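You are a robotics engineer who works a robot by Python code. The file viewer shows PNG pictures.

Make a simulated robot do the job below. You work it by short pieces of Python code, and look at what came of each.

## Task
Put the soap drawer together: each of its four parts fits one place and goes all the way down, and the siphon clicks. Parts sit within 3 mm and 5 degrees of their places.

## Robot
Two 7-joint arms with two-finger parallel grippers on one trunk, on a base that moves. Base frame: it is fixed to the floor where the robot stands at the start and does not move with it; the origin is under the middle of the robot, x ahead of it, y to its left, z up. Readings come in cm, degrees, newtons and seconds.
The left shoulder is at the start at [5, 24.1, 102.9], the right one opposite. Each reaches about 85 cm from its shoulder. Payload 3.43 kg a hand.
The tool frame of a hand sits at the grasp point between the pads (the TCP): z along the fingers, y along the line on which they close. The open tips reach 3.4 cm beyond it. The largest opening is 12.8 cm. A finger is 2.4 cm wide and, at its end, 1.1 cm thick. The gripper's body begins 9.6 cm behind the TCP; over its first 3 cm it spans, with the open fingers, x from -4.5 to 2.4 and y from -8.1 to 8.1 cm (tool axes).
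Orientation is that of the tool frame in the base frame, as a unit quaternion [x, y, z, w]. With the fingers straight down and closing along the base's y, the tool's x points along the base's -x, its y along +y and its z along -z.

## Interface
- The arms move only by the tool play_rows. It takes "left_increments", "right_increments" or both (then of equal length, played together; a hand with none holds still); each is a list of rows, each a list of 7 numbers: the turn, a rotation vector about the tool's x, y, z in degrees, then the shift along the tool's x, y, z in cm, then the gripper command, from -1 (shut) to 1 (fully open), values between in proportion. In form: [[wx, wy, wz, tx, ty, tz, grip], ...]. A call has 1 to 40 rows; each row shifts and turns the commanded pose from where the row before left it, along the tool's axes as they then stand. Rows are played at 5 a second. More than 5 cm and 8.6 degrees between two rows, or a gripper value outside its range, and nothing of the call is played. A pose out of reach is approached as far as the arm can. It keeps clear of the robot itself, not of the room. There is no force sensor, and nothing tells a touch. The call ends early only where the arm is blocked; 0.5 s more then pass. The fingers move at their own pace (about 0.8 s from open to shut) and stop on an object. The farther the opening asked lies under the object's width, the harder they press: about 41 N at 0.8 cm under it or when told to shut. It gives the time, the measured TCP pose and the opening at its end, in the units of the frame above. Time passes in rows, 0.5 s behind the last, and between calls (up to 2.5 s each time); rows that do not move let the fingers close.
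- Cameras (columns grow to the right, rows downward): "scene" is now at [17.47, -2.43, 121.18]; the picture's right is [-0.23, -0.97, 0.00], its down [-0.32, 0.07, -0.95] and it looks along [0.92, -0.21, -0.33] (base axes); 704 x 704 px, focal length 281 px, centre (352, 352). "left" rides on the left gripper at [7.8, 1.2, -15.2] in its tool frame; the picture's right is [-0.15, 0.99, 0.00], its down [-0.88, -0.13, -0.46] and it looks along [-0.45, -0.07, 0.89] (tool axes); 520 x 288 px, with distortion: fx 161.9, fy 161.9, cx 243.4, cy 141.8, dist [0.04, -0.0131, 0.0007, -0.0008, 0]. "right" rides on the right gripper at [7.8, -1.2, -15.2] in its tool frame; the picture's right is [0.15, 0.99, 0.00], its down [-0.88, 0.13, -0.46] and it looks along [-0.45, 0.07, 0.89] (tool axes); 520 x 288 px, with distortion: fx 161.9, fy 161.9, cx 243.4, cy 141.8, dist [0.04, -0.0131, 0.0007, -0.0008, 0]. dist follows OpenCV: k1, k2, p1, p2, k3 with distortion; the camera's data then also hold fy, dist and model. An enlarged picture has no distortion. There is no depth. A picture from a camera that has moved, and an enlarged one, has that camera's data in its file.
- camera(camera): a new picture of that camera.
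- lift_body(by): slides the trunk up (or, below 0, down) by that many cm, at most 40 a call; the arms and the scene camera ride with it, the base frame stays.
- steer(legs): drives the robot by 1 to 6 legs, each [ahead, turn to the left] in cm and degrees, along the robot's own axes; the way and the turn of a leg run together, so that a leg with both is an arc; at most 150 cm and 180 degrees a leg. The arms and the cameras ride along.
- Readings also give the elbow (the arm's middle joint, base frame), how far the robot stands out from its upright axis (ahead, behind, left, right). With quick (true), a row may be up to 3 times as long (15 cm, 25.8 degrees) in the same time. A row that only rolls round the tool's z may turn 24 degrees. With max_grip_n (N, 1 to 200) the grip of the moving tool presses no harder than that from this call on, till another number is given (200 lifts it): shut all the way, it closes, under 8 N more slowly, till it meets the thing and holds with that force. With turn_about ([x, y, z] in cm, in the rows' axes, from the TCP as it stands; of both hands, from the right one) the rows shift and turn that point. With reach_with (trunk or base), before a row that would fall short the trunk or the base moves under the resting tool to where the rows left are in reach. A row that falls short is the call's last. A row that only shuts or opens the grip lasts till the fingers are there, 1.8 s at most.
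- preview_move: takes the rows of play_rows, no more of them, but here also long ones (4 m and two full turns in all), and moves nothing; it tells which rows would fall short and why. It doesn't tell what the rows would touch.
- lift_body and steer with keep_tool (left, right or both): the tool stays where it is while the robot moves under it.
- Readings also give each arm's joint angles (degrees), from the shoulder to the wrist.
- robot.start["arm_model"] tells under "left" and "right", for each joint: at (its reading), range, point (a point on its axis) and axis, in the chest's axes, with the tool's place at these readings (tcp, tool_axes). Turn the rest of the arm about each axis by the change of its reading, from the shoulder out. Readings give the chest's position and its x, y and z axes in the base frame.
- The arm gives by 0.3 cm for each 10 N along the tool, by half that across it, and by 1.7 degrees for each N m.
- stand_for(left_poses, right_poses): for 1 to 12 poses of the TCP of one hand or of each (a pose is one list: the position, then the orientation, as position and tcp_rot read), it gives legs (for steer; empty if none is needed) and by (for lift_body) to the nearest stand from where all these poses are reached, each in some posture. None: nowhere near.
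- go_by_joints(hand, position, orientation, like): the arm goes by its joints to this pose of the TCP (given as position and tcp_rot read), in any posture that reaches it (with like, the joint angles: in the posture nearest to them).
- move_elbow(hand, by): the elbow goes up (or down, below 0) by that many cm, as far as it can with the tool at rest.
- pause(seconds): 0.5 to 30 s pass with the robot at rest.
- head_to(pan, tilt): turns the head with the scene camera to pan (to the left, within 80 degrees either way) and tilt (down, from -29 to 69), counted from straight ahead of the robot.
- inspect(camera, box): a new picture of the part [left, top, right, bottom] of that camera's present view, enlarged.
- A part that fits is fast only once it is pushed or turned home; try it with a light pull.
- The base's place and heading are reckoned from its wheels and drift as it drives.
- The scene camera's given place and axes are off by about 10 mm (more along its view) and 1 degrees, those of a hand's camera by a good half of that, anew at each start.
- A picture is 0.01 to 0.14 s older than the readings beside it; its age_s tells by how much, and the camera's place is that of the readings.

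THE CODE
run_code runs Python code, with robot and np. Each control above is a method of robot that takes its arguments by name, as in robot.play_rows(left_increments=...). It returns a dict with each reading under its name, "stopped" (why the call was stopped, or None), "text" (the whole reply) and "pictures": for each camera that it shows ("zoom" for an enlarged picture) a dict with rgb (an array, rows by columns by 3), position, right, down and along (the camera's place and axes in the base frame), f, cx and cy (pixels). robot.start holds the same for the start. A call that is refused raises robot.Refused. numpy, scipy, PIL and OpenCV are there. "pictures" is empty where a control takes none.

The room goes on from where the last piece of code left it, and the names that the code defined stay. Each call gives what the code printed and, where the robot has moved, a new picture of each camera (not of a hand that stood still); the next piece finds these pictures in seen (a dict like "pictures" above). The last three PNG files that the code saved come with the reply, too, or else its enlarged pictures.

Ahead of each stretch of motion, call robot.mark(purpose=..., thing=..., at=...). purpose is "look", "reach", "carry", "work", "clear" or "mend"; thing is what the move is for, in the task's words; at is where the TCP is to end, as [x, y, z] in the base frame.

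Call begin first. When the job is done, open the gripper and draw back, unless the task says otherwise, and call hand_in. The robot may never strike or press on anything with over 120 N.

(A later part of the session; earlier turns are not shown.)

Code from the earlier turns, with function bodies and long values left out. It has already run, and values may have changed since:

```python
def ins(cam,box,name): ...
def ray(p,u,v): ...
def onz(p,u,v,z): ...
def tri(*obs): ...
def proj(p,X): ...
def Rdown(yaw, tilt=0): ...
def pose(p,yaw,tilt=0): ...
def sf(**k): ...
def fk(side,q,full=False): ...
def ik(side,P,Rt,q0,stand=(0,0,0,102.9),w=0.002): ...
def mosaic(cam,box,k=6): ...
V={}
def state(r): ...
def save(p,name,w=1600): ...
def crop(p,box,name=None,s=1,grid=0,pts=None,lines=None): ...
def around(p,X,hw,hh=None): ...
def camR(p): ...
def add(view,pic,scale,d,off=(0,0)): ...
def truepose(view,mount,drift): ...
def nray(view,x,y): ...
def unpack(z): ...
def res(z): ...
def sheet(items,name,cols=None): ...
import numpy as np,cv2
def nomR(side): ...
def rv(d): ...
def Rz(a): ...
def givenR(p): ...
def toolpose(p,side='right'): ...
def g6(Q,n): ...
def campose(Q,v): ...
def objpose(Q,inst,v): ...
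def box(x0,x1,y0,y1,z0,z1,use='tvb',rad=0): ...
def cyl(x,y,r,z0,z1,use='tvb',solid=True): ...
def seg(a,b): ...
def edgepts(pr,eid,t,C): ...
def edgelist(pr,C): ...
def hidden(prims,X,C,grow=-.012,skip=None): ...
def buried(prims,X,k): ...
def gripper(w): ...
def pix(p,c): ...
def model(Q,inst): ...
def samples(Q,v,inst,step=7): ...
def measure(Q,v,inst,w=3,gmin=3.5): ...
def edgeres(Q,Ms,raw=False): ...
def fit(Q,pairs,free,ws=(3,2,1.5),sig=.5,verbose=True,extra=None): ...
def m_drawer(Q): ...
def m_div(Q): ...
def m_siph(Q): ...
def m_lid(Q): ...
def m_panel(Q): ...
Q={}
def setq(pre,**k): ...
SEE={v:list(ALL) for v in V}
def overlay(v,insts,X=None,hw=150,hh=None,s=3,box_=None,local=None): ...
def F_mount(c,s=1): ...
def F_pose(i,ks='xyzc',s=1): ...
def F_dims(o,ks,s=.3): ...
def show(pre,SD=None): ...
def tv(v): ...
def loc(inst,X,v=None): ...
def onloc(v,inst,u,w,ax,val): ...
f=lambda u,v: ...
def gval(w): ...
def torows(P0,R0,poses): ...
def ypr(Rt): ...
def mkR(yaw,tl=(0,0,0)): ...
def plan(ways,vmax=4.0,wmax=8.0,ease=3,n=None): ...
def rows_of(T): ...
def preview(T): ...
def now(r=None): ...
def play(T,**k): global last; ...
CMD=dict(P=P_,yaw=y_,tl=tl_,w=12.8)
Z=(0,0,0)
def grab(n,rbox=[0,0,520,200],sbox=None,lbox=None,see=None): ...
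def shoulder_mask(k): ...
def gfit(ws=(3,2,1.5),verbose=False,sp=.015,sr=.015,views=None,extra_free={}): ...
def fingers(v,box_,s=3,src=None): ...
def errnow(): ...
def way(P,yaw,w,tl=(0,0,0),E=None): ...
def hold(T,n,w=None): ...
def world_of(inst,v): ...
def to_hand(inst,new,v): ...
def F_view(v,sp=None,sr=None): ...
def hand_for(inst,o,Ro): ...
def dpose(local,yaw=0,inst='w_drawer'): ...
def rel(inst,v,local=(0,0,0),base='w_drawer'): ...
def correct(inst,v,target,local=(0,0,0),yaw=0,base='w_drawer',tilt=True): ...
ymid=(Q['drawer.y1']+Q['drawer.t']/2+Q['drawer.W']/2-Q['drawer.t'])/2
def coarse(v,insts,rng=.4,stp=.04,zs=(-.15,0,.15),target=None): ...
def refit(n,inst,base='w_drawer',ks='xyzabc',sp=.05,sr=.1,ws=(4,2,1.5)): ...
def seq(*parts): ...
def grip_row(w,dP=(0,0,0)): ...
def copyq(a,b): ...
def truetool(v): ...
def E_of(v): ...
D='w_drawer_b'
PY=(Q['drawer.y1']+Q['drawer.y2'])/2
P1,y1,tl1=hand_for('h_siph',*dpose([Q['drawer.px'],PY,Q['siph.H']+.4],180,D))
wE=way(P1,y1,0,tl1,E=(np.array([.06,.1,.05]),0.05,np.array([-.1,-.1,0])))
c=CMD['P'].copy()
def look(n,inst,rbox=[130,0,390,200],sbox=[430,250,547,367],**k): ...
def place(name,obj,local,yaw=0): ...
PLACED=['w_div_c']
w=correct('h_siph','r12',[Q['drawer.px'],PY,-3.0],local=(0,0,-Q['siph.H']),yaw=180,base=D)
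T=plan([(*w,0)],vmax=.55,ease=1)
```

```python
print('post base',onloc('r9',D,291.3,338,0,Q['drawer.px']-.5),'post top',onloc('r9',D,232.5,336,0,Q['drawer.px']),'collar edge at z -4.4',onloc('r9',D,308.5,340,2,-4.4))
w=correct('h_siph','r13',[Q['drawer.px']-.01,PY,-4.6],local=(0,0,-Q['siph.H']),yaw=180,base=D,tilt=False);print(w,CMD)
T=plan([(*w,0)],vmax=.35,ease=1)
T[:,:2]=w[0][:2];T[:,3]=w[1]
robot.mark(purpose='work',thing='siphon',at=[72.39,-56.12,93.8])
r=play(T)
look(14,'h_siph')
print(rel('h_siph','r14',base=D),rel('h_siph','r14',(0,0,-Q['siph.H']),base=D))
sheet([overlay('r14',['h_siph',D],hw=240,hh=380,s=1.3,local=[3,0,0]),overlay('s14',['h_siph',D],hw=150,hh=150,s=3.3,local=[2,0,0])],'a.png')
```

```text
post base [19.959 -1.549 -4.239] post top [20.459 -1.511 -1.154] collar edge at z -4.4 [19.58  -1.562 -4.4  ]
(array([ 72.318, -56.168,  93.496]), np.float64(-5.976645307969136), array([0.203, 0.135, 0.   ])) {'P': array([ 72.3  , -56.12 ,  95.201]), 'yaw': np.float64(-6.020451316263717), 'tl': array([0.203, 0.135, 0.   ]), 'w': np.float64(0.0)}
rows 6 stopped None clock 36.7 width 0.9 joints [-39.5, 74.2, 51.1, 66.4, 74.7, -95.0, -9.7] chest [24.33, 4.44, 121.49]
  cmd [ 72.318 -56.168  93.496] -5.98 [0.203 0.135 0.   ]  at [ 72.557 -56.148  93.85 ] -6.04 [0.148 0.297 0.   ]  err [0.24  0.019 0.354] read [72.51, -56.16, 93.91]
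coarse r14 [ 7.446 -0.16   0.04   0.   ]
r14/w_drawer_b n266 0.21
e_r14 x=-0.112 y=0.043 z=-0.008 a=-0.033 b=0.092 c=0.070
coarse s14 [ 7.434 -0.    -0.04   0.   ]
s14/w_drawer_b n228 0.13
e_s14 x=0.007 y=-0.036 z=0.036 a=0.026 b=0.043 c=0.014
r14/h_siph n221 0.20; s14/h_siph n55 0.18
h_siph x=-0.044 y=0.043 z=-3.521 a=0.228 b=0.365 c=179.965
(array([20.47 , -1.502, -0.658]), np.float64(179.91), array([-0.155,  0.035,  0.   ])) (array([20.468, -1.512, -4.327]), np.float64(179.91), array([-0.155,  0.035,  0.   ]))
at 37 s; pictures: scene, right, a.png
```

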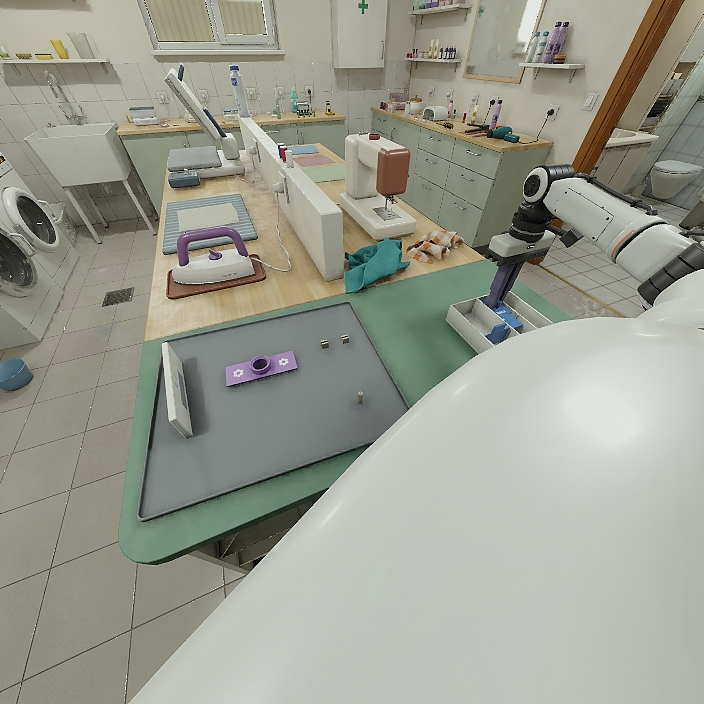

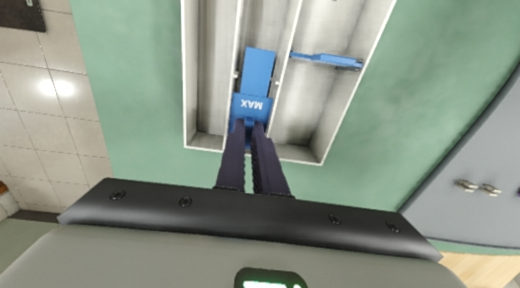

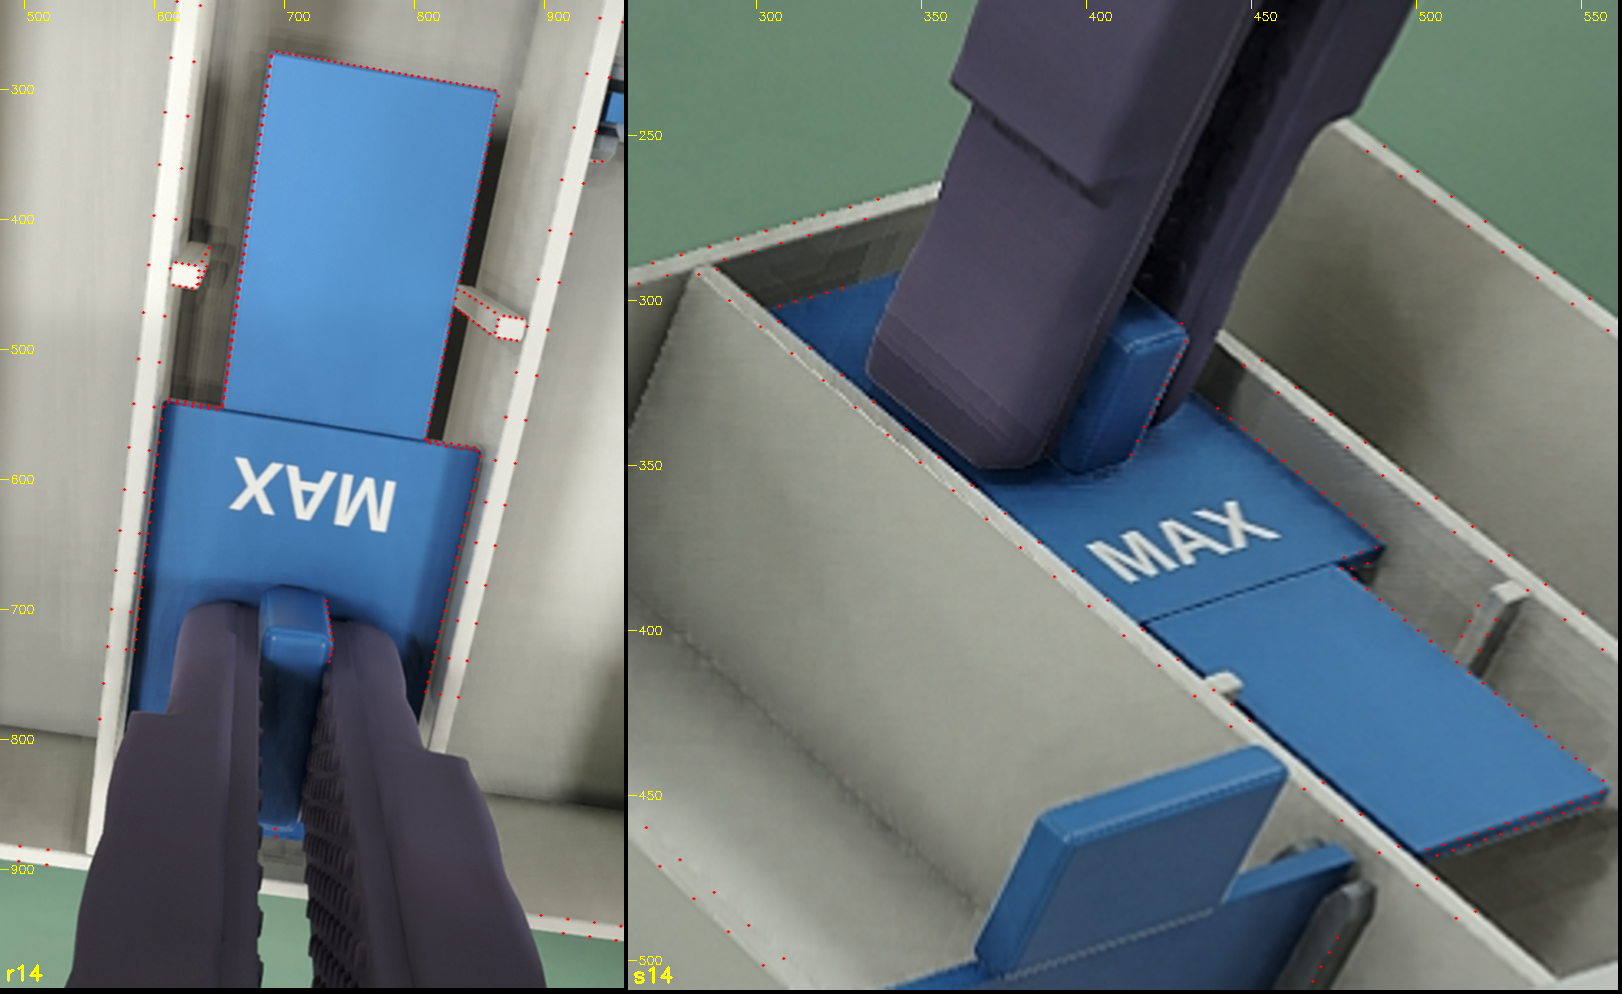

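```python
c=CMD['P'].copy()
T=plan([(c+[0,0,-.55],CMD['yaw'],CMD['tl'],0)],vmax=.25,ease=1);T=hold(T,1)
r=play(T)
look(15,'h_siph')
print(rel('h_siph','r15',base=D),rel('h_siph','r15',(0,0,-Q['siph.H']),base=D))
```

```text
rows 5 stopped None clock 37.8 width 0.9 joints [-39.2, 74.5, 50.5, 65.9, 74.9, -94.8, -9.8] chest [24.12, 4.51, 121.61]
  cmd [ 72.318 -56.168  92.946] -5.98 [0.203 0.135 0.   ]  at [ 72.573 -56.14   93.848] -6.03 [0.131 0.315 0.   ]  err [0.255 0.027 0.901] read [72.52, -56.16, 93.91]
coarse r15 [ 7.238 -0.16   0.04   0.   ]
r15/w_drawer_b n267 0.24
e_r15 x=-0.134 y=0.041 z=-0.010 a=-0.041 b=0.068 c=0.067
coarse s15 [ 7.495 -0.    -0.04   0.   ]
s15/w_drawer_b n229 0.14
e_s15 x=0.001 y=-0.020 z=0.039 a=0.019 b=0.033 c=-0.001
r15/h_siph n221 0.21; s15/h_siph n53 0.21
h_siph x=-0.044 y=0.043 z=-3.519 a=0.234 b=0.373 c=179.952
(array([20.47 , -1.502, -0.657]), np.float64(179.91), array([-0.186,  0.018,  0.   ])) (array([20.468, -1.514, -4.326]), np.float64(179.91), array([-0.186,  0.018,  0.   ]))
at 38 s; pictures: scene, 545_zoom.png, 546_zoom.png, 547_zoom.png
```

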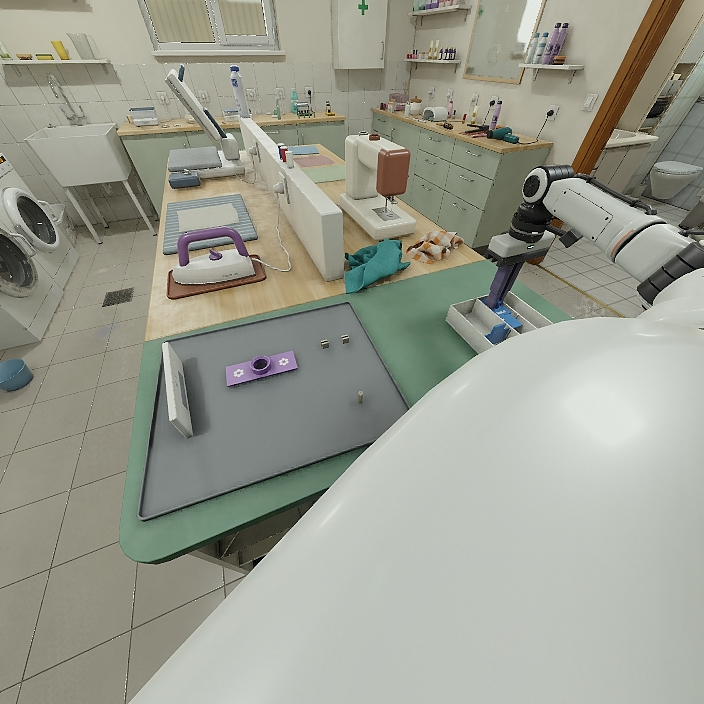

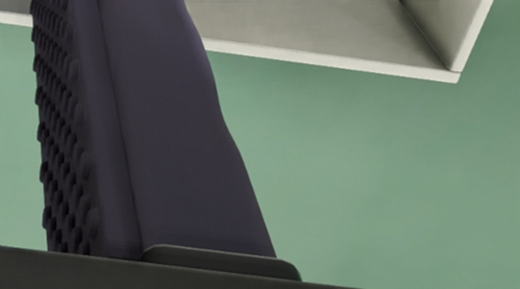

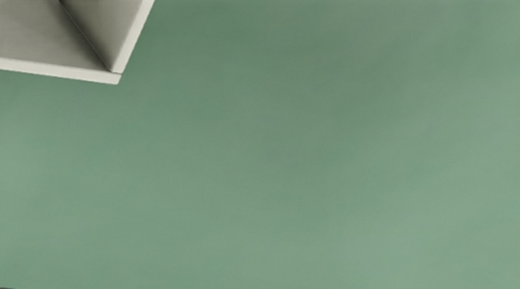

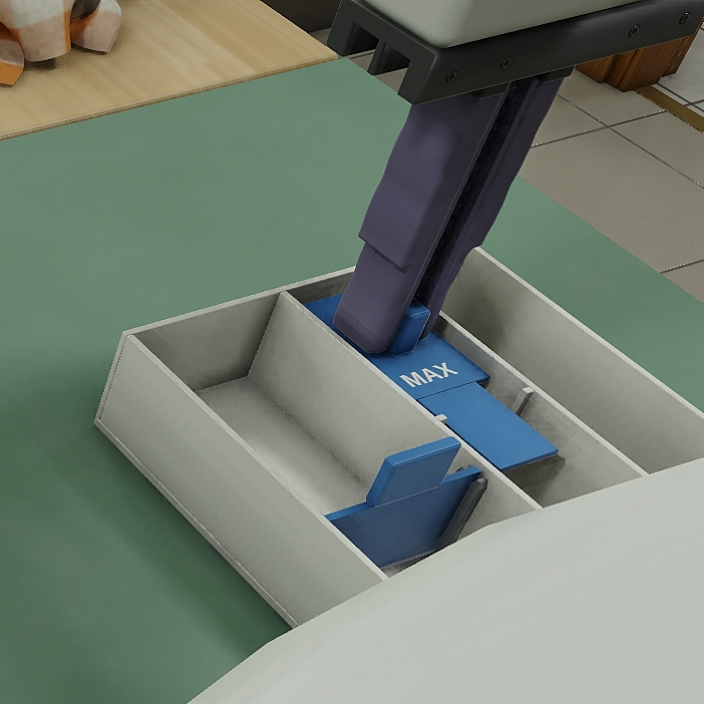

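```python
c=CMD['P'].copy();c[2]=94.1
T=plan([(c,CMD['yaw'],CMD['tl'],0)],vmax=.45,ease=1)
r=play(T)
grab(16,rbox=[130,0,390,200],sbox=[430,250,547,367],see=[D]+PLACED+['h_siph']);shoulder_mask('s16')
# is the siphon still at the same depth in the drawer? fit the drawer with its tilt free
refit(16,'h_siph',base=D)
print(rel('h_siph','r16',base=D))
for k in ['s14','s15','s16']: print(k,V[k]['position'],g6(Q,'e_'+k))
a=[crop(tv(k),around(tv(k),dpose([22,5,-3],0,D)[0],170,150),None,2.3,50) for k in ['s15','s16']]
b=[crop(V[k],[560,230,1000,640],None,1.77,50) for k in ['r15','r16']]
sheet(a+b,'a.png',2)
```

```text
rows 4 stopped None clock 39.1 width 0.9 joints [-39.3, 73.6, 52.1, 67.2, 73.9, -95.6, -9.6] chest [24.39, 4.2, 121.53]
  cmd [ 72.318 -56.168  94.1  ] -5.98 [0.203 0.135 0.   ]  at [ 72.439 -56.113  94.022] -6.0 [ 0.147 -0.083  0.   ]  err [ 0.121  0.055 -0.078] read [72.39, -56.14, 93.91]
coarse r16 [ 7.221 -0.08  -0.    -0.15 ]
r16/w_drawer_b n259 0.24
e_r16 x=0.105 y=0.011 z=-0.129 a=-0.027 b=0.466 c=0.030
coarse s16 [ 7.414 -0.    -0.04  -0.15 ]
s16/w_drawer_b n226 0.16
e_s16 x=0.015 y=-0.014 z=0.040 a=0.015 b=0.228 c=0.119
r16/h_siph n218 0.22; s16/h_siph n60 0.19
h_siph x=-0.044 y=0.042 z=-3.512 a=0.118 b=0.373 c=179.948
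(array([20.469, -1.504, -0.648]), np.float64(179.89), array([-0.038,  0.02 ,  0.   ]))
s14 [ 38.68   2.58 134.88] [ 0.007 -0.036  0.036  0.026  0.043  0.014]
s15 [ 38.59   2.67 134.89] [ 0.001 -0.02   0.039  0.019  0.033 -0.001]
s16 [ 38.77   2.48 134.85] [ 0.015 -0.014  0.04   0.015  0.228  0.119]
at 39 s; pictures: scene, a.png
```

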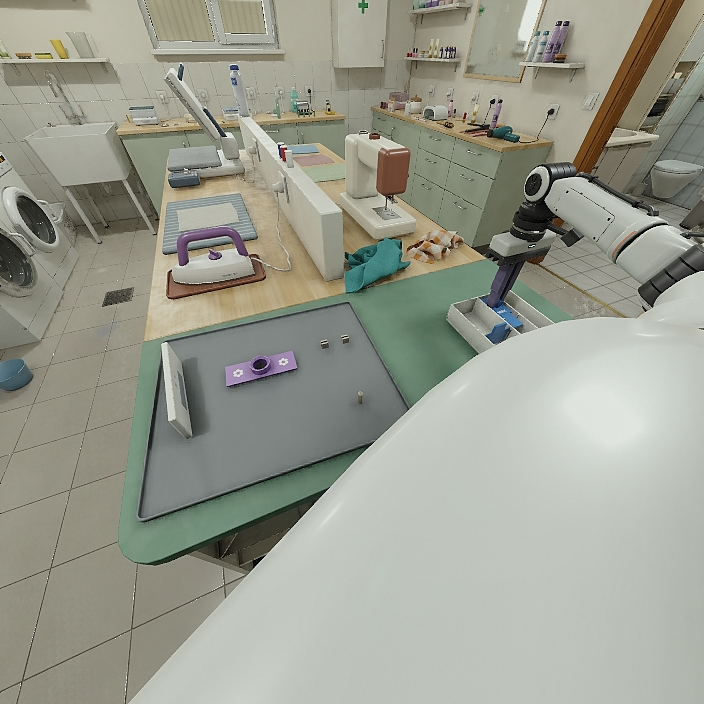

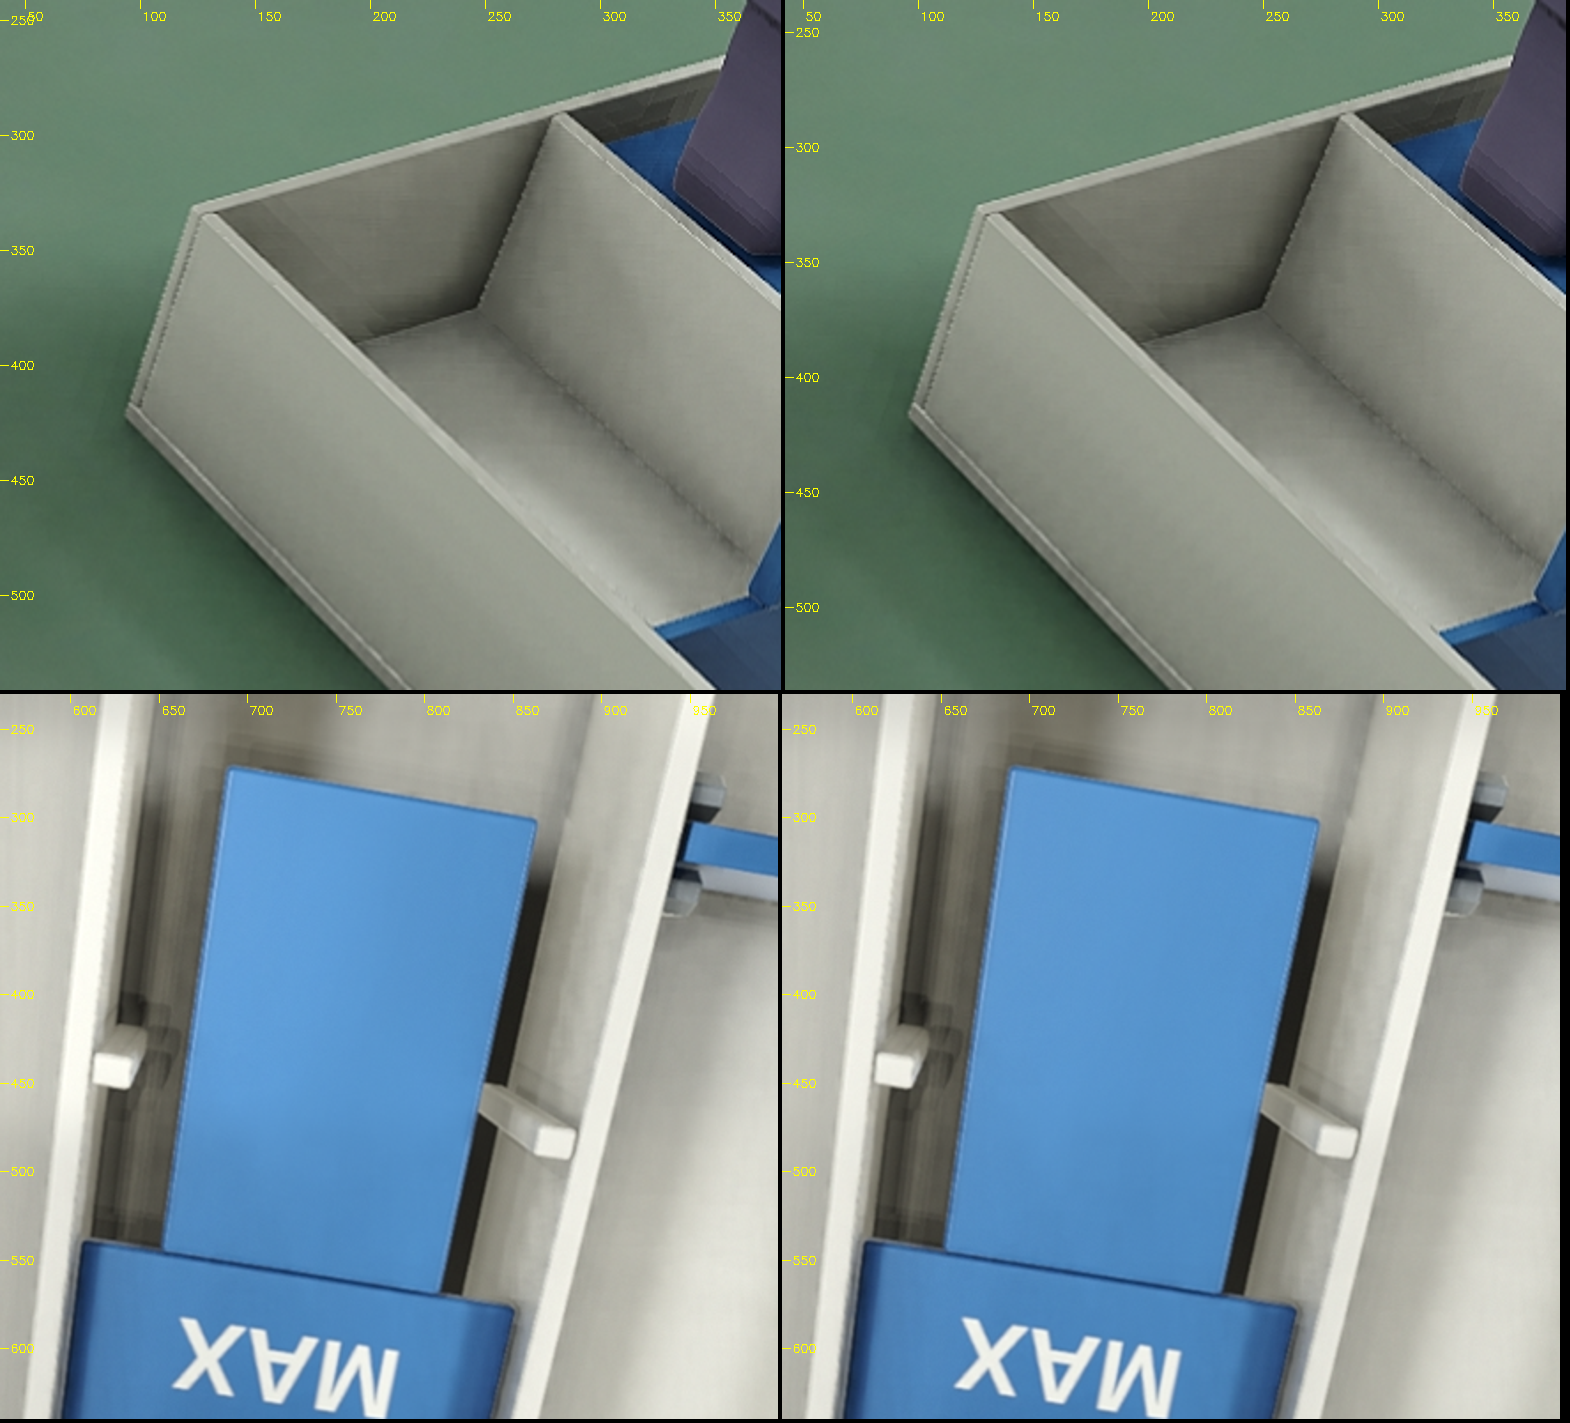

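```python
c=CMD['P'].copy();c[2]=93.72;y0=CMD['yaw'];t0=CMD['tl'].copy()
robot.mark(purpose='clear',thing='siphon',at=list(map(float,c+[0,0,4.3])))
T=seq(lambda:plan([(c,y0,t0,0)],vmax=.3,ease=1),lambda:grip_row(2.0),lambda:plan([(c+[0,0,4.3],y0,t0,2.2)],vmax=2.5,ease=1))
print(T[:,[0,1,2,7]])
r=play(T)
copyq('w_drawer_b','w_drawer_c');D='w_drawer_c'
place('w_siph_c','siph',[Q['drawer.px'],PY,-.657],180);PLACED=['w_div_c','w_siph_c']
grab(17,rbox=[130,0,390,200],sbox=[430,250,547,367],see=[D]+PLACED);shoulder_mask('s17')
robot.mark(purpose='reach',thing='purple lid',at=[82.74,.83,90.9])
T=plan([(np.array([73.6,-49,101]),4,Z,3),(np.array([81.6,-6,100.5]),72,Z,6),(np.array([82.65,.75,97.5]),81.0,Z,6.2)],vmax=4.4,wmax=8.3,ease=2);preview(T)
r=play(T)
grab(18,rbox=[100,0,400,200],sbox=[140,270,570,450],lbox=[80,30,250,170],see=['w_lid','w_panel']);shoulder_mask('s18');SEE['s18']=['w_lid','w_panel',D]+PLACED
save(V['r18'],'a.png',1400)
```

```text
[[ 72.318 -56.168  94.005   0.   ]
 [ 72.318 -56.168  93.815   0.   ]
 [ 72.318 -56.168  93.72    0.   ]
 [ 72.318 -56.168  93.72    2.   ]
 [ 72.318 -56.168  94.795   2.05 ]
 [ 72.318 -56.168  96.945   2.15 ]
 [ 72.318 -56.168  98.02    2.2  ]]
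rows 7 stopped None clock 41.3 width 2.18 joints [-38.3, 74.9, 57.9, 67.4, 71.8, -102.3, -10.0] chest [24.36, 4.23, 121.54]
  cmd [ 72.318 -56.168  98.02 ] -5.98 [0.203 0.135 0.   ]  at [ 72.453 -56.198  98.039] -6.14 [0.086 0.014 0.   ]  err [ 0.136 -0.03   0.019] read [72.29, -56.22, 97.93]
16 right hand would fall short: row 16 (row 16: joint 1, 2 at its end (1 is at the shoulder); short by 0.6 cm and 1.0 degrees; another posture of the arm reaches the last pose; with reach_with the robot looks for a place from which the rows are in reach)
rows 16 stopped None clock 45.2 width 6.18 joints [-66.1, 146.7, 50.6, 82.9, 114.7, -68.2, -22.6] chest [24.32, 4.3, 121.77]
  cmd [82.65  0.75 97.5 ] 81.0 [0. 0. 0.]  at [82.665  0.353 97.819] 80.45 [ 0.496 -0.058  0.   ]  err [ 0.015 -0.397  0.319] read [82.68, 0.26, 97.79]
at 45 s; pictures: scene, right, a.png
```

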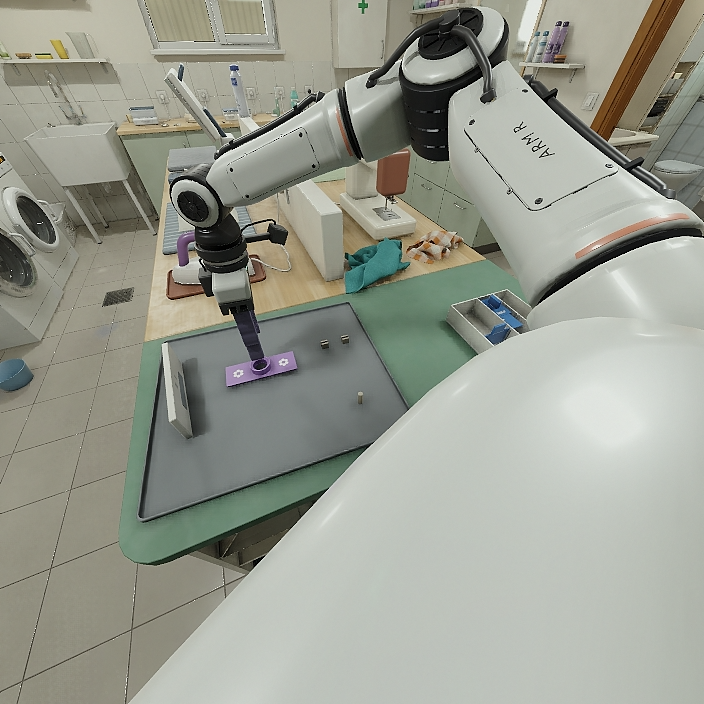

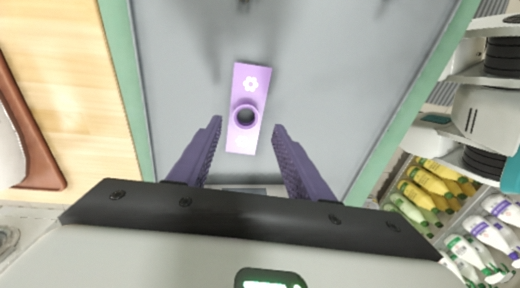

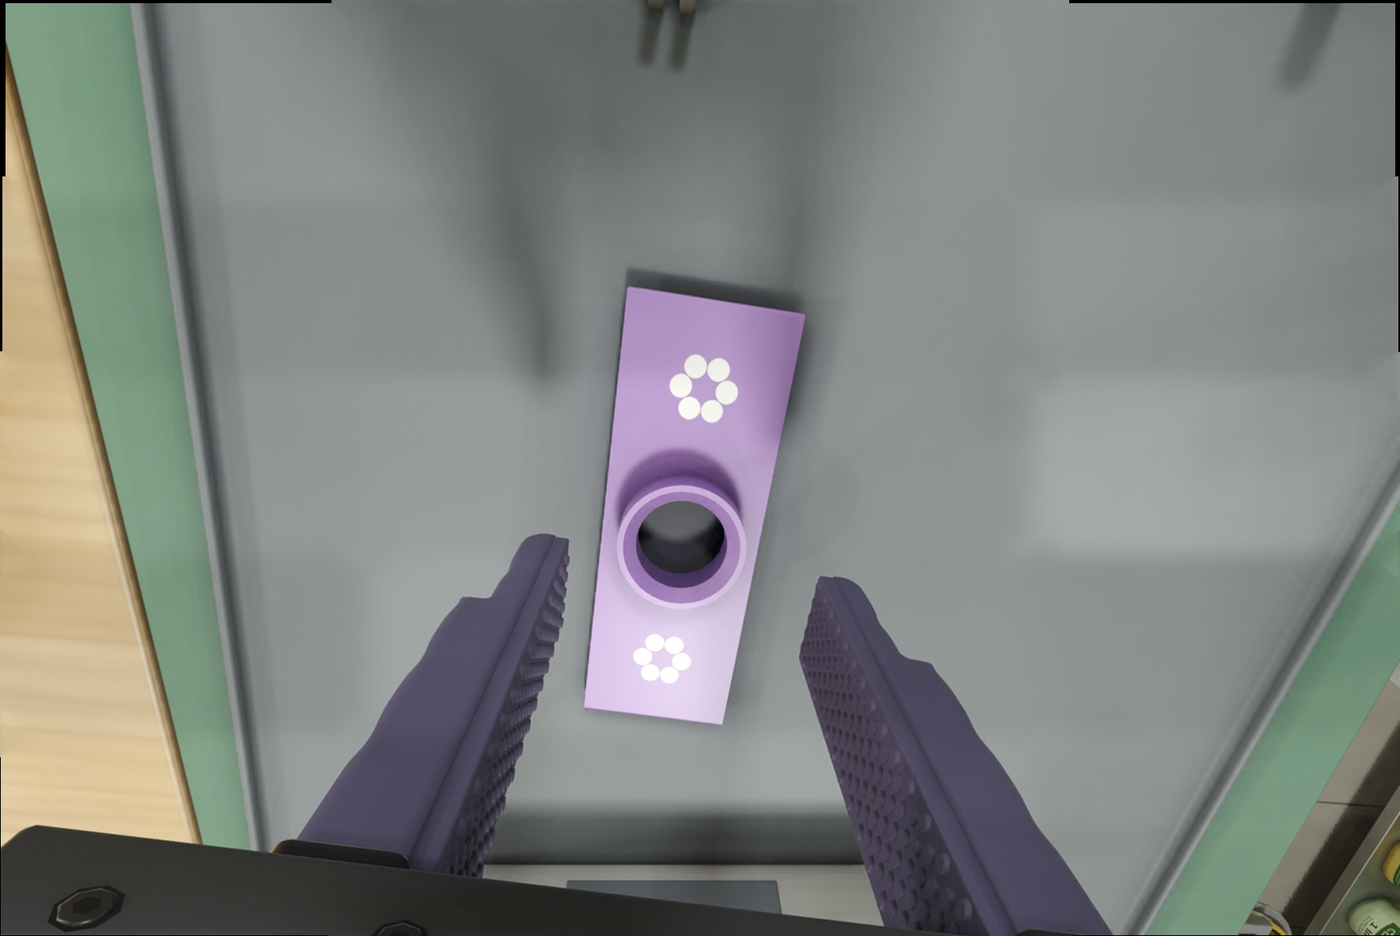

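```python
refit(18,None,base=['w_lid','w_panel'])
fit(Q,[('s18',D)],F_pose(D,'xyc',.2),ws=(4,2,1.5));show('w_drawer_b');show(D)
place('w_div_c','div',[Q['drawer.gx'],ymid,-.2]);place('w_siph_c','siph',[Q['drawer.px'],PY,-.657],180)
refit(17,None,base=[D])
for i in ['w_siph_c','w_div_c']:
    fit(Q,[(k,i) for k in['r17','s17','s18']],F_pose(i,'xyzabc',.15),ws=(3,2,1.5));print(i,rel(i,0,base=D))
print(E_of('r18'),truetool('r18')[0]);show('w_lid')
o=objpose(Q,'w_lid',0)[0]
sheet([(tv('s0'),around(tv('s0'),o+[-2,7,-.3],70,45),5,20),(tv('s0'),around(tv('s0'),o+[-3.5,-6,-.3],70,45),5,20),(tv('s2'),around(tv('s2'),o+[-2,7,-.3],70,45),5,20),(tv('s2'),around(tv('s2'),o+[-3.5,-6,-.3],70,45),5,20)],'a.png',2)
u=around(tv('r18'),objpose(Q,'w_panel',0)[0]+[0,0,-3],520,160);print(u,V['r18']['rgb'].shape)
```

```text
coarse r18 [ 7.994 -0.    -0.08   0.   ]
r18/w_lid n181 0.14; r18/w_panel n1 0.05
e_r18 x=-0.014 y=-0.062 z=-0.068 a=0.017 b=-0.016 c=-0.054
coarse s18 [ 7.091 -0.    -0.     0.   ]
s18/w_lid n135 0.10; s18/w_panel n115 0.13
e_s18 x=-0.008 y=-0.014 z=0.001 a=0.012 b=-0.005 c=0.010
coarse l18 [ 7.54  0.2   0.2  -0.15]
l18/w_lid n70 0.17; l18/w_panel n113 0.21
e_l18 x=0.030 y=0.125 z=-0.008 a=0.045 b=-0.031 c=0.132
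s18/w_drawer_c n253 0.10
w_drawer_b x=52.151 y=-52.445 z=90.966 a=0.000 b=0.000 c=-5.918
w_drawer_c x=52.211 y=-52.464 z=90.966 a=0.000 b=0.000 c=-5.953
coarse r17 [ 7.714 -0.08  -0.     0.   ]
r17/w_drawer_c n278 0.23
e_r17 x=-0.031 y=-0.014 z=0.007 a=0.055 b=0.111 c=0.084
coarse s17 [ 7.65  0.04 -0.04  0.  ]
s17/w_drawer_c n244 0.13
e_s17 x=0.022 y=-0.027 z=0.020 a=0.020 b=0.014 c=0.002
r17/w_siph_c n223 0.38; s17/w_siph_c n73 0.21; s18/w_siph_c n80 0.23
w_siph_c (array([20.473, -1.494, -0.656]), np.float64(-179.96), array([-0.145, -0.014,  0.   ]))
r17/w_div_c n73 0.33; s17/w_div_c n49 0.31; s18/w_div_c n48 0.23
w_div_c (array([11.983,  4.966, -0.2  ]), np.float64(-0.08), array([-0.162, -0.279,  0.   ]))
(array([ 0.013, -0.455,  0.254]), np.float64(-0.6009912244340399), array([ 0.513, -0.075,  0.   ])) [82.663  0.295 97.754]
w_lid x=82.753 y=0.806 z=87.331 c=81.025
[327, 1023, 1367, 1343] (1183, 1769, 3)
at 45 s; pictures: a.png
```

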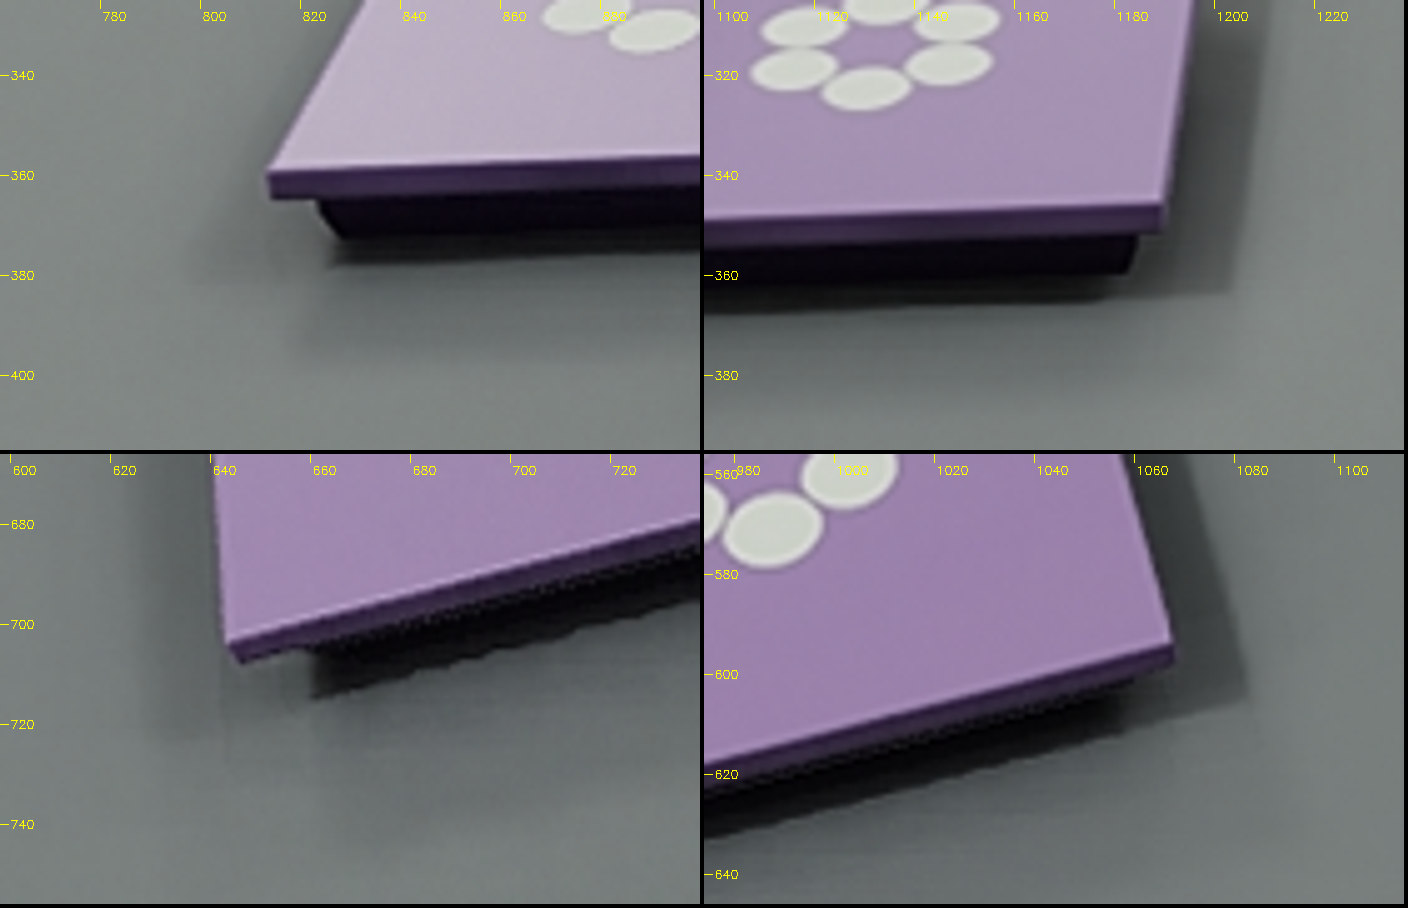

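```python
print([onloc('s0','w_lid',u,v,1,2.25) for u,v in [(823,365),(829,373),(1182.5,359.5),(1184.5,352)]])
robot.mark(purpose='reach',thing='purple lid',at=[82.68,.3,90.95])
r=robot.lift_body(by=-6.8);last=r;print(r['stopped'],r['right_position'],r['right_joint angles'],r['chest position'],r['robot x, y, heading'])
P_,y_,tl_=now();print(P_,y_,tl_)
grab(19,rbox=[170,0,345,200],see=['w_lid']);refit(19,None,base=['w_lid']);print(truetool('r19')[0])
sheet([fingers('r19',[150,150,900,1100],1)],'a.png')
```

```text
[array([ 7.132,  2.25 , -0.507]), array([ 6.942,  2.25 , -0.875]), array([-6.967,  2.25 , -0.862]), array([-7.064,  2.25 , -0.525])]
None [82.69, 0.5, 92.08] [-65.2, 146.8, 51.3, 83.8, 113.0, -69.0, -20.9] [24.13, 4.4, 114.89] [24.72, 4.26, 20.0]
[82.844  0.432 92.055] 80.15536041704615 [-0.218 -1.855 -0.   ]
coarse r19 [ 0.598  0.4   -0.32  -0.15 ]

e_r19 x=0.000 y=0.000 z=0.000 a=0.000 b=0.000 c=0.000
[82.844  0.432 92.055]
at 47 s; pictures: scene, right, left, a.png
```

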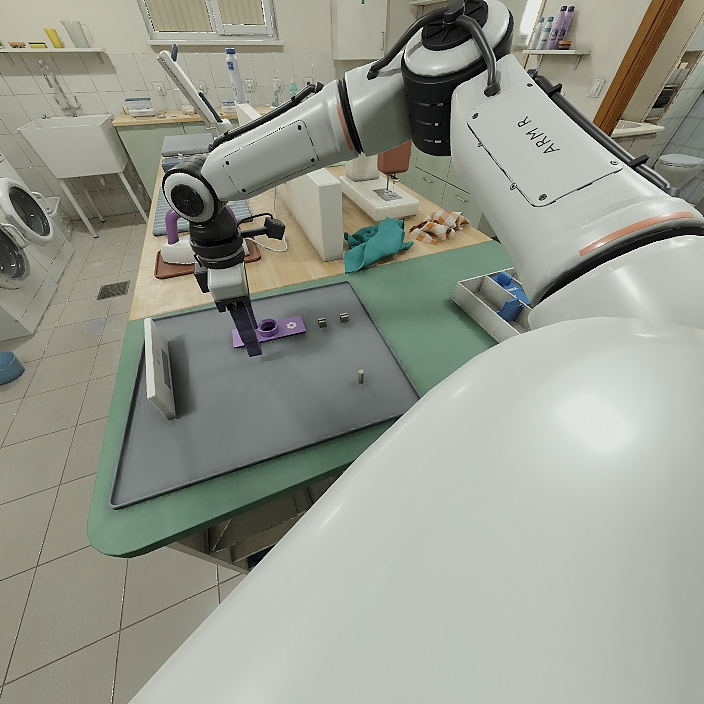

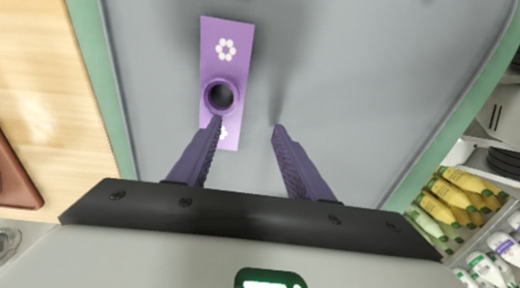

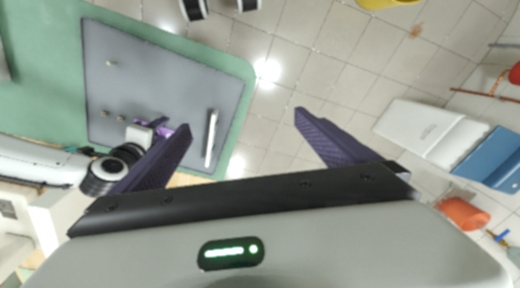

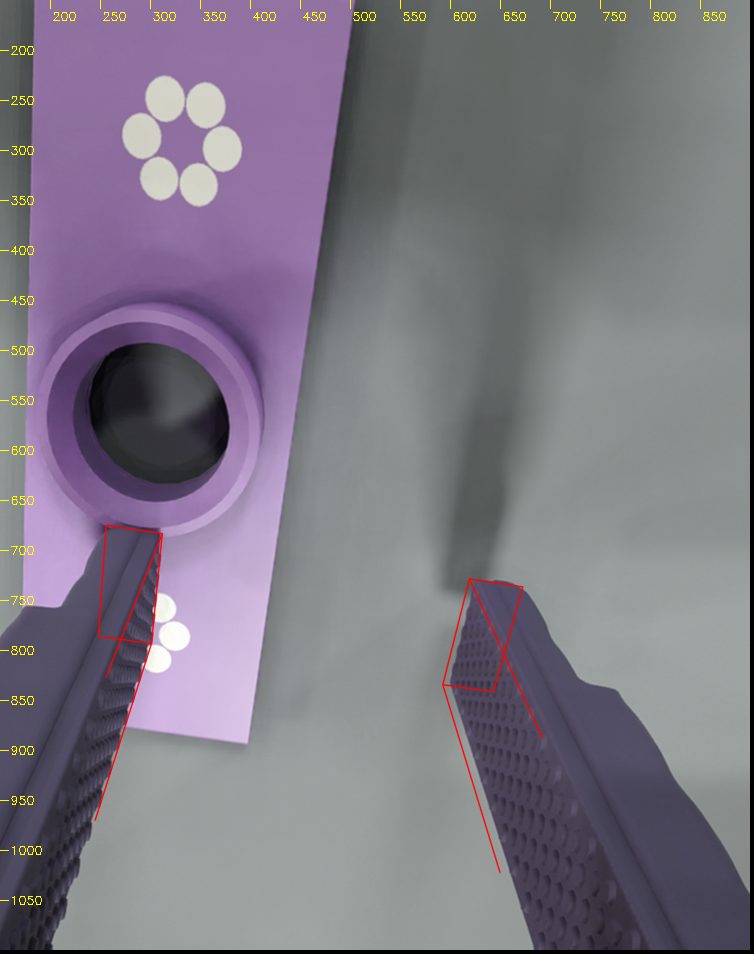

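```python
print(last['text'])
grab(19,rbox=[150,0,345,200],sbox=[130,280,540,450],see=['w_lid_b','w_panel'])
p=tv('r19');C4=[onz(p,*proj(p,np.array([0,0,0.]))[0],0)] if 0 else None
s=seen['right'];cs=[onz(s,u,v,87.33) for u,v in [(201,15),(256,24),(237,150)]];print(cs)
ctr=(cs[0]+cs[2])/2;d=cs[2]-cs[1];print(ctr,np.degrees(np.arctan2(d[1],d[0])))
setq('w_lid_b',x=ctr[0]+.3,y=ctr[1],z=87.33,c=np.degrees(np.arctan2(d[1],d[0])),a=0,b=0)
coarse('r19',['w_lid_b'],rng=.8,stp=.08,zs=(0,),target='w_lid_b')
fit(Q,[('r19','w_lid_b')],F_pose('w_lid_b','xyc',.5),ws=(12,8,4,2,1.5));show('w_lid_b')
fit(Q,[('s19','w_panel')],F_view('s19'),ws=(4,2,1.5));show('e_s19')
fit(Q,[('r19','w_lid_b'),('s19','w_lid_b')],{**F_pose('w_lid_b','xyc',.5),**F_view('r19')},ws=(4,2,1.5));show('w_lid_b');show('e_r19')
sheet([overlay('r19',['w_lid_b'],hw=250,hh=480,s=.8),overlay('s19',['w_lid_b'],hw=300,hh=220,s=1.8)],'a.png')
```

```text
clock: 46.6
left_position: [63.63, 23.69, 125.64]
left_tcp_rot: [-0.172, 0.985, 0.0, 0.001]
left_gripper_width: 12.79
left_joint angles: [130.9, 8.0, -89.1, 58.4, 123.4, -115.3, 58.4]
left_elbow: [42.06, 38.92, 135.32]
right_position: [82.69, 0.5, 92.08]
right_tcp_rot: [-0.646, 0.763, -0.011, 0.011]
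right_gripper_width: 6.18
right_joint angles: [-65.2, 146.8, 51.3, 83.8, 113.0, -69.0, -20.9]
right_elbow: [65.91, -22.91, 125.3]
trunk travel left (down, up): [-32.1, 8.0]
robot x, y, heading: [24.72, 4.26, 20.0]
stands out: [60.1, 28.0, 32.8, 47.2]
chest position: [24.13, 4.4, 114.89]
chest axes: [[0.9401, 0.3409, 0.0021], [-0.3409, 0.9401, -0.0008], [-0.0022, 0.0001, 1.0]]
head pan, tilt: [-48.0, 48.0]
[array([ 86.853, -11.272,  87.33 ]), array([ 81.444, -10.428,  87.33 ]), array([83.953,  4.043, 87.33 ])]
[85.403 -3.615 87.33 ] 80.1622159338507
coarse r19 [ 5.111 -0.16  -0.32   0.   ]
r19/w_lid_b n162 0.51
w_lid_b x=85.894 y=-3.317 z=87.330 c=80.673 a=0.000 b=0.000
s19/w_panel n134 0.22
e_s19 x=0.016 y=0.016 z=-0.010 a=0.004 b=0.018 c=-0.001
r19/w_lid_b n163 0.21; s19/w_lid_b n111 0.21
w_lid_b x=85.781 y=-3.298 z=87.330 c=80.783 a=0.000 b=0.000
e_r19 x=-0.101 y=0.010 z=0.061 a=0.038 b=0.047 c=0.054
at 47 s; pictures: a.png
```

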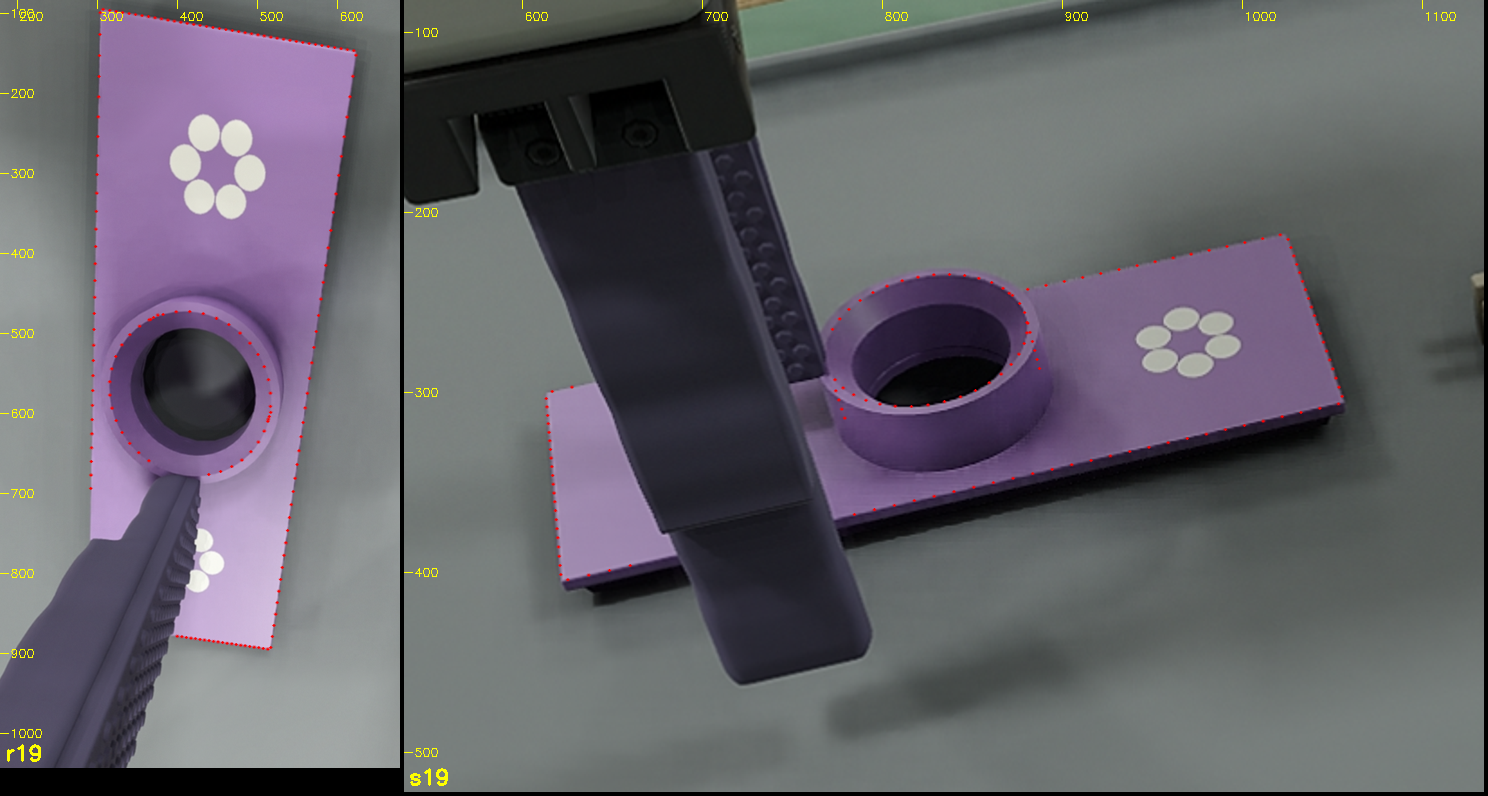

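```python
setq('lid',r=2.1)
fit(Q,[(k,'w_lid_b') for k in('r19','s19')]+[(k,'w_lid') for k in ('r18','s18','s2','s3','r3','l2')],F_dims('lid','r h cx',.1),ws=(3,2,1.5));show('lid')
st=(24.3,4.3,19.94,114.95)
for tgt,yw,tl in [([85.78,-3.3,90.95],80.8,0),([85.7,-3.8,90.95],80.8,0),([85.78,-3.3,94],80.8,0),([82.7,.3,94],80.5,0)]:
    q,e=ik('right',tgt,Rdown(yw),np.array(last['right_joint angles']),st,w=0.0005);print(tgt,q.round(1),round(e,3))
CMD.update(P=np.array([82.65,.35,90.98]),yaw=80.45,tl=np.array([.5,0,0]),w=6.2)
T=plan([(np.array([82.65,.1,93.6]),80.5,Z,6.6),(np.array([85.5,-3.1,94.0]),80.7,Z,7),(np.array([85.7,-3.4,90.95]),80.8,Z,6.5)],vmax=1.8,ease=1);preview(T)
print(robot.preview_move(right_increments=[[0,0,0,0,0,0,gval(6.2)]])['text'])
print(robot.preview_move(right_increments=[[0,0,0,0,0,-3,gval(6.2)]])['text'])
```

```text
r19/w_lid_b n159 0.22; s19/w_lid_b n115 0.14; r18/w_lid n181 0.14; s18/w_lid n138 0.08; s2/w_lid n150 0.07; s3/w_lid n150 0.08; r3/w_lid n74 0.29; l2/w_lid n95 0.18
lid L=14.658 W=5.388 t=0.200 cx=0.004 r=2.095 h=1.510 pl=14.000 pw=4.600 H=0.750
[85.78, -3.3, 90.95] [-65.5 145.9  46.4  76.5 118.3 -68.5 -31.8] 0.0
[85.7, -3.8, 90.95] [-65.5 144.8  46.8  77.2 117.5 -68.8 -31.7] 0.0
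[85.78, -3.3, 94] [-65.  143.9  52.2  76.3 115.6 -74.5 -30.9] 0.0
[82.7, 0.3, 94] [-63.9 146.5  52.8  82.2 115.5 -72.8 -22.9] 0.0
7 every row is in reach
every row is in reach
every row is in reach
at 47 s; pictures: scene
```

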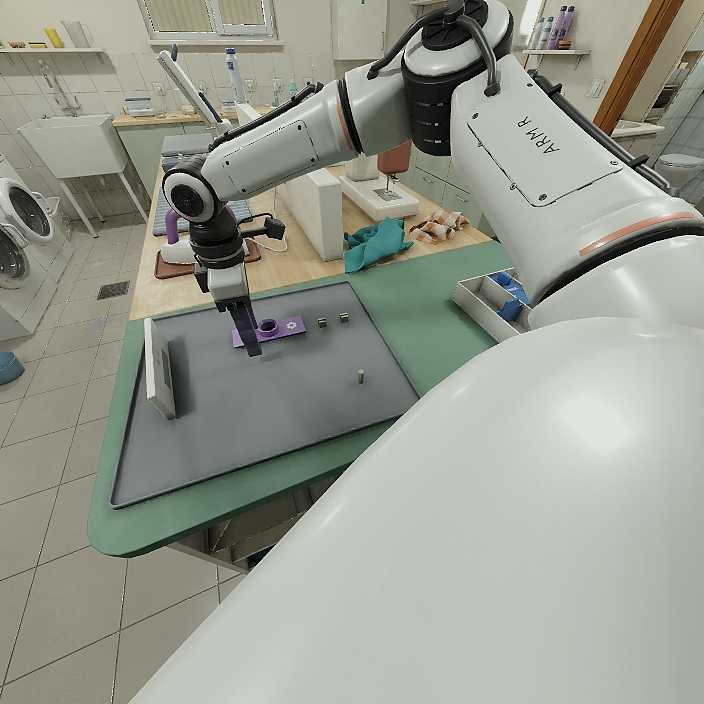

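```python
robot.mark(purpose='mend',thing='purple lid',at=[85.78,-3.35,94.3])
T=plan([(np.array([82.65,.3,93.5]),80.5,Z,6.4),(np.array([85.65,-3.4,94.2]),80.8,Z,7)],vmax=1.6,ease=1);print(T[:,:4])
r=play(T)
grab(20,rbox=[150,0,345,200],sbox=[130,280,540,450],see=['w_lid_b','w_panel'])
fit(Q,[('s20','w_panel')],F_view('s20'),ws=(4,2,1.5));show('e_s20')
coarse('s20',['w_lid_b'],rng=.4,stp=.04,zs=(0,),target='w_lid_b')
fit(Q,[('s20','w_lid_b')],F_pose('w_lid_b','xyc',.3),ws=(4,2,1.5));show('w_lid_b')
coarse('r20',['w_lid_b'])
fit(Q,[('r20','w_lid_b'),('s20','w_lid_b')],{**F_pose('w_lid_b','xyc',.5),**F_view('r20')},ws=(4,2,1.5));show('w_lid_b');show('e_r20')
print(E_of('r20'))
sheet([overlay('r20',['w_lid_b'],hw=250,hh=400,s=.9),overlay('s20',['w_lid_b'],hw=300,hh=220,s=1.6)],'a.png')
```

```text
[[82.65   0.347 91.724 80.455]
 [82.65   0.318 93.211 80.484]
 [83.301 -0.533 93.959 80.591]
 [84.236 -1.676 94.128 80.677]
 [85.178 -2.825 94.193 80.759]
 [85.65  -3.4   94.2   80.8  ]]
rows 6 stopped None clock 48.3 width 6.95 joints [-64.3, 143.6, 51.6, 77.4, 115.6, -74.1, -30.6] chest [24.45, 4.33, 114.94]
  cmd [85.65 -3.4  94.2 ] 80.8 [0. 0. 0.]  at [85.678 -3.353 94.198] 80.87 [-0.168 -0.246 -0.   ]  err [ 0.028  0.047 -0.002] read [85.5, -3.44, 94.2]
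s20/w_panel n133 0.17
e_s20 x=0.006 y=0.012 z=0.001 a=-0.001 b=0.003 c=0.003
coarse s20 [7.515 0.08  0.08  0.   ]
s20/w_lid_b n118 0.09
w_lid_b x=85.716 y=-3.368 z=87.330 c=80.721 a=0.000 b=0.000
coarse r20 [ 7.598 -0.08  -0.     0.   ]
r20/w_lid_b n191 0.16; s20/w_lid_b n118 0.09
w_lid_b x=85.717 y=-3.368 z=87.330 c=80.733 a=0.000 b=0.000
e_r20 x=-0.074 y=-0.016 z=0.031 a=0.034 b=0.046 c=0.004
(array([-0.059,  0.04 ,  0.033]), np.float64(0.07188997563667954), array([-0.135, -0.2  , -0.   ]))
at 48 s; pictures: scene, right, a.png
```

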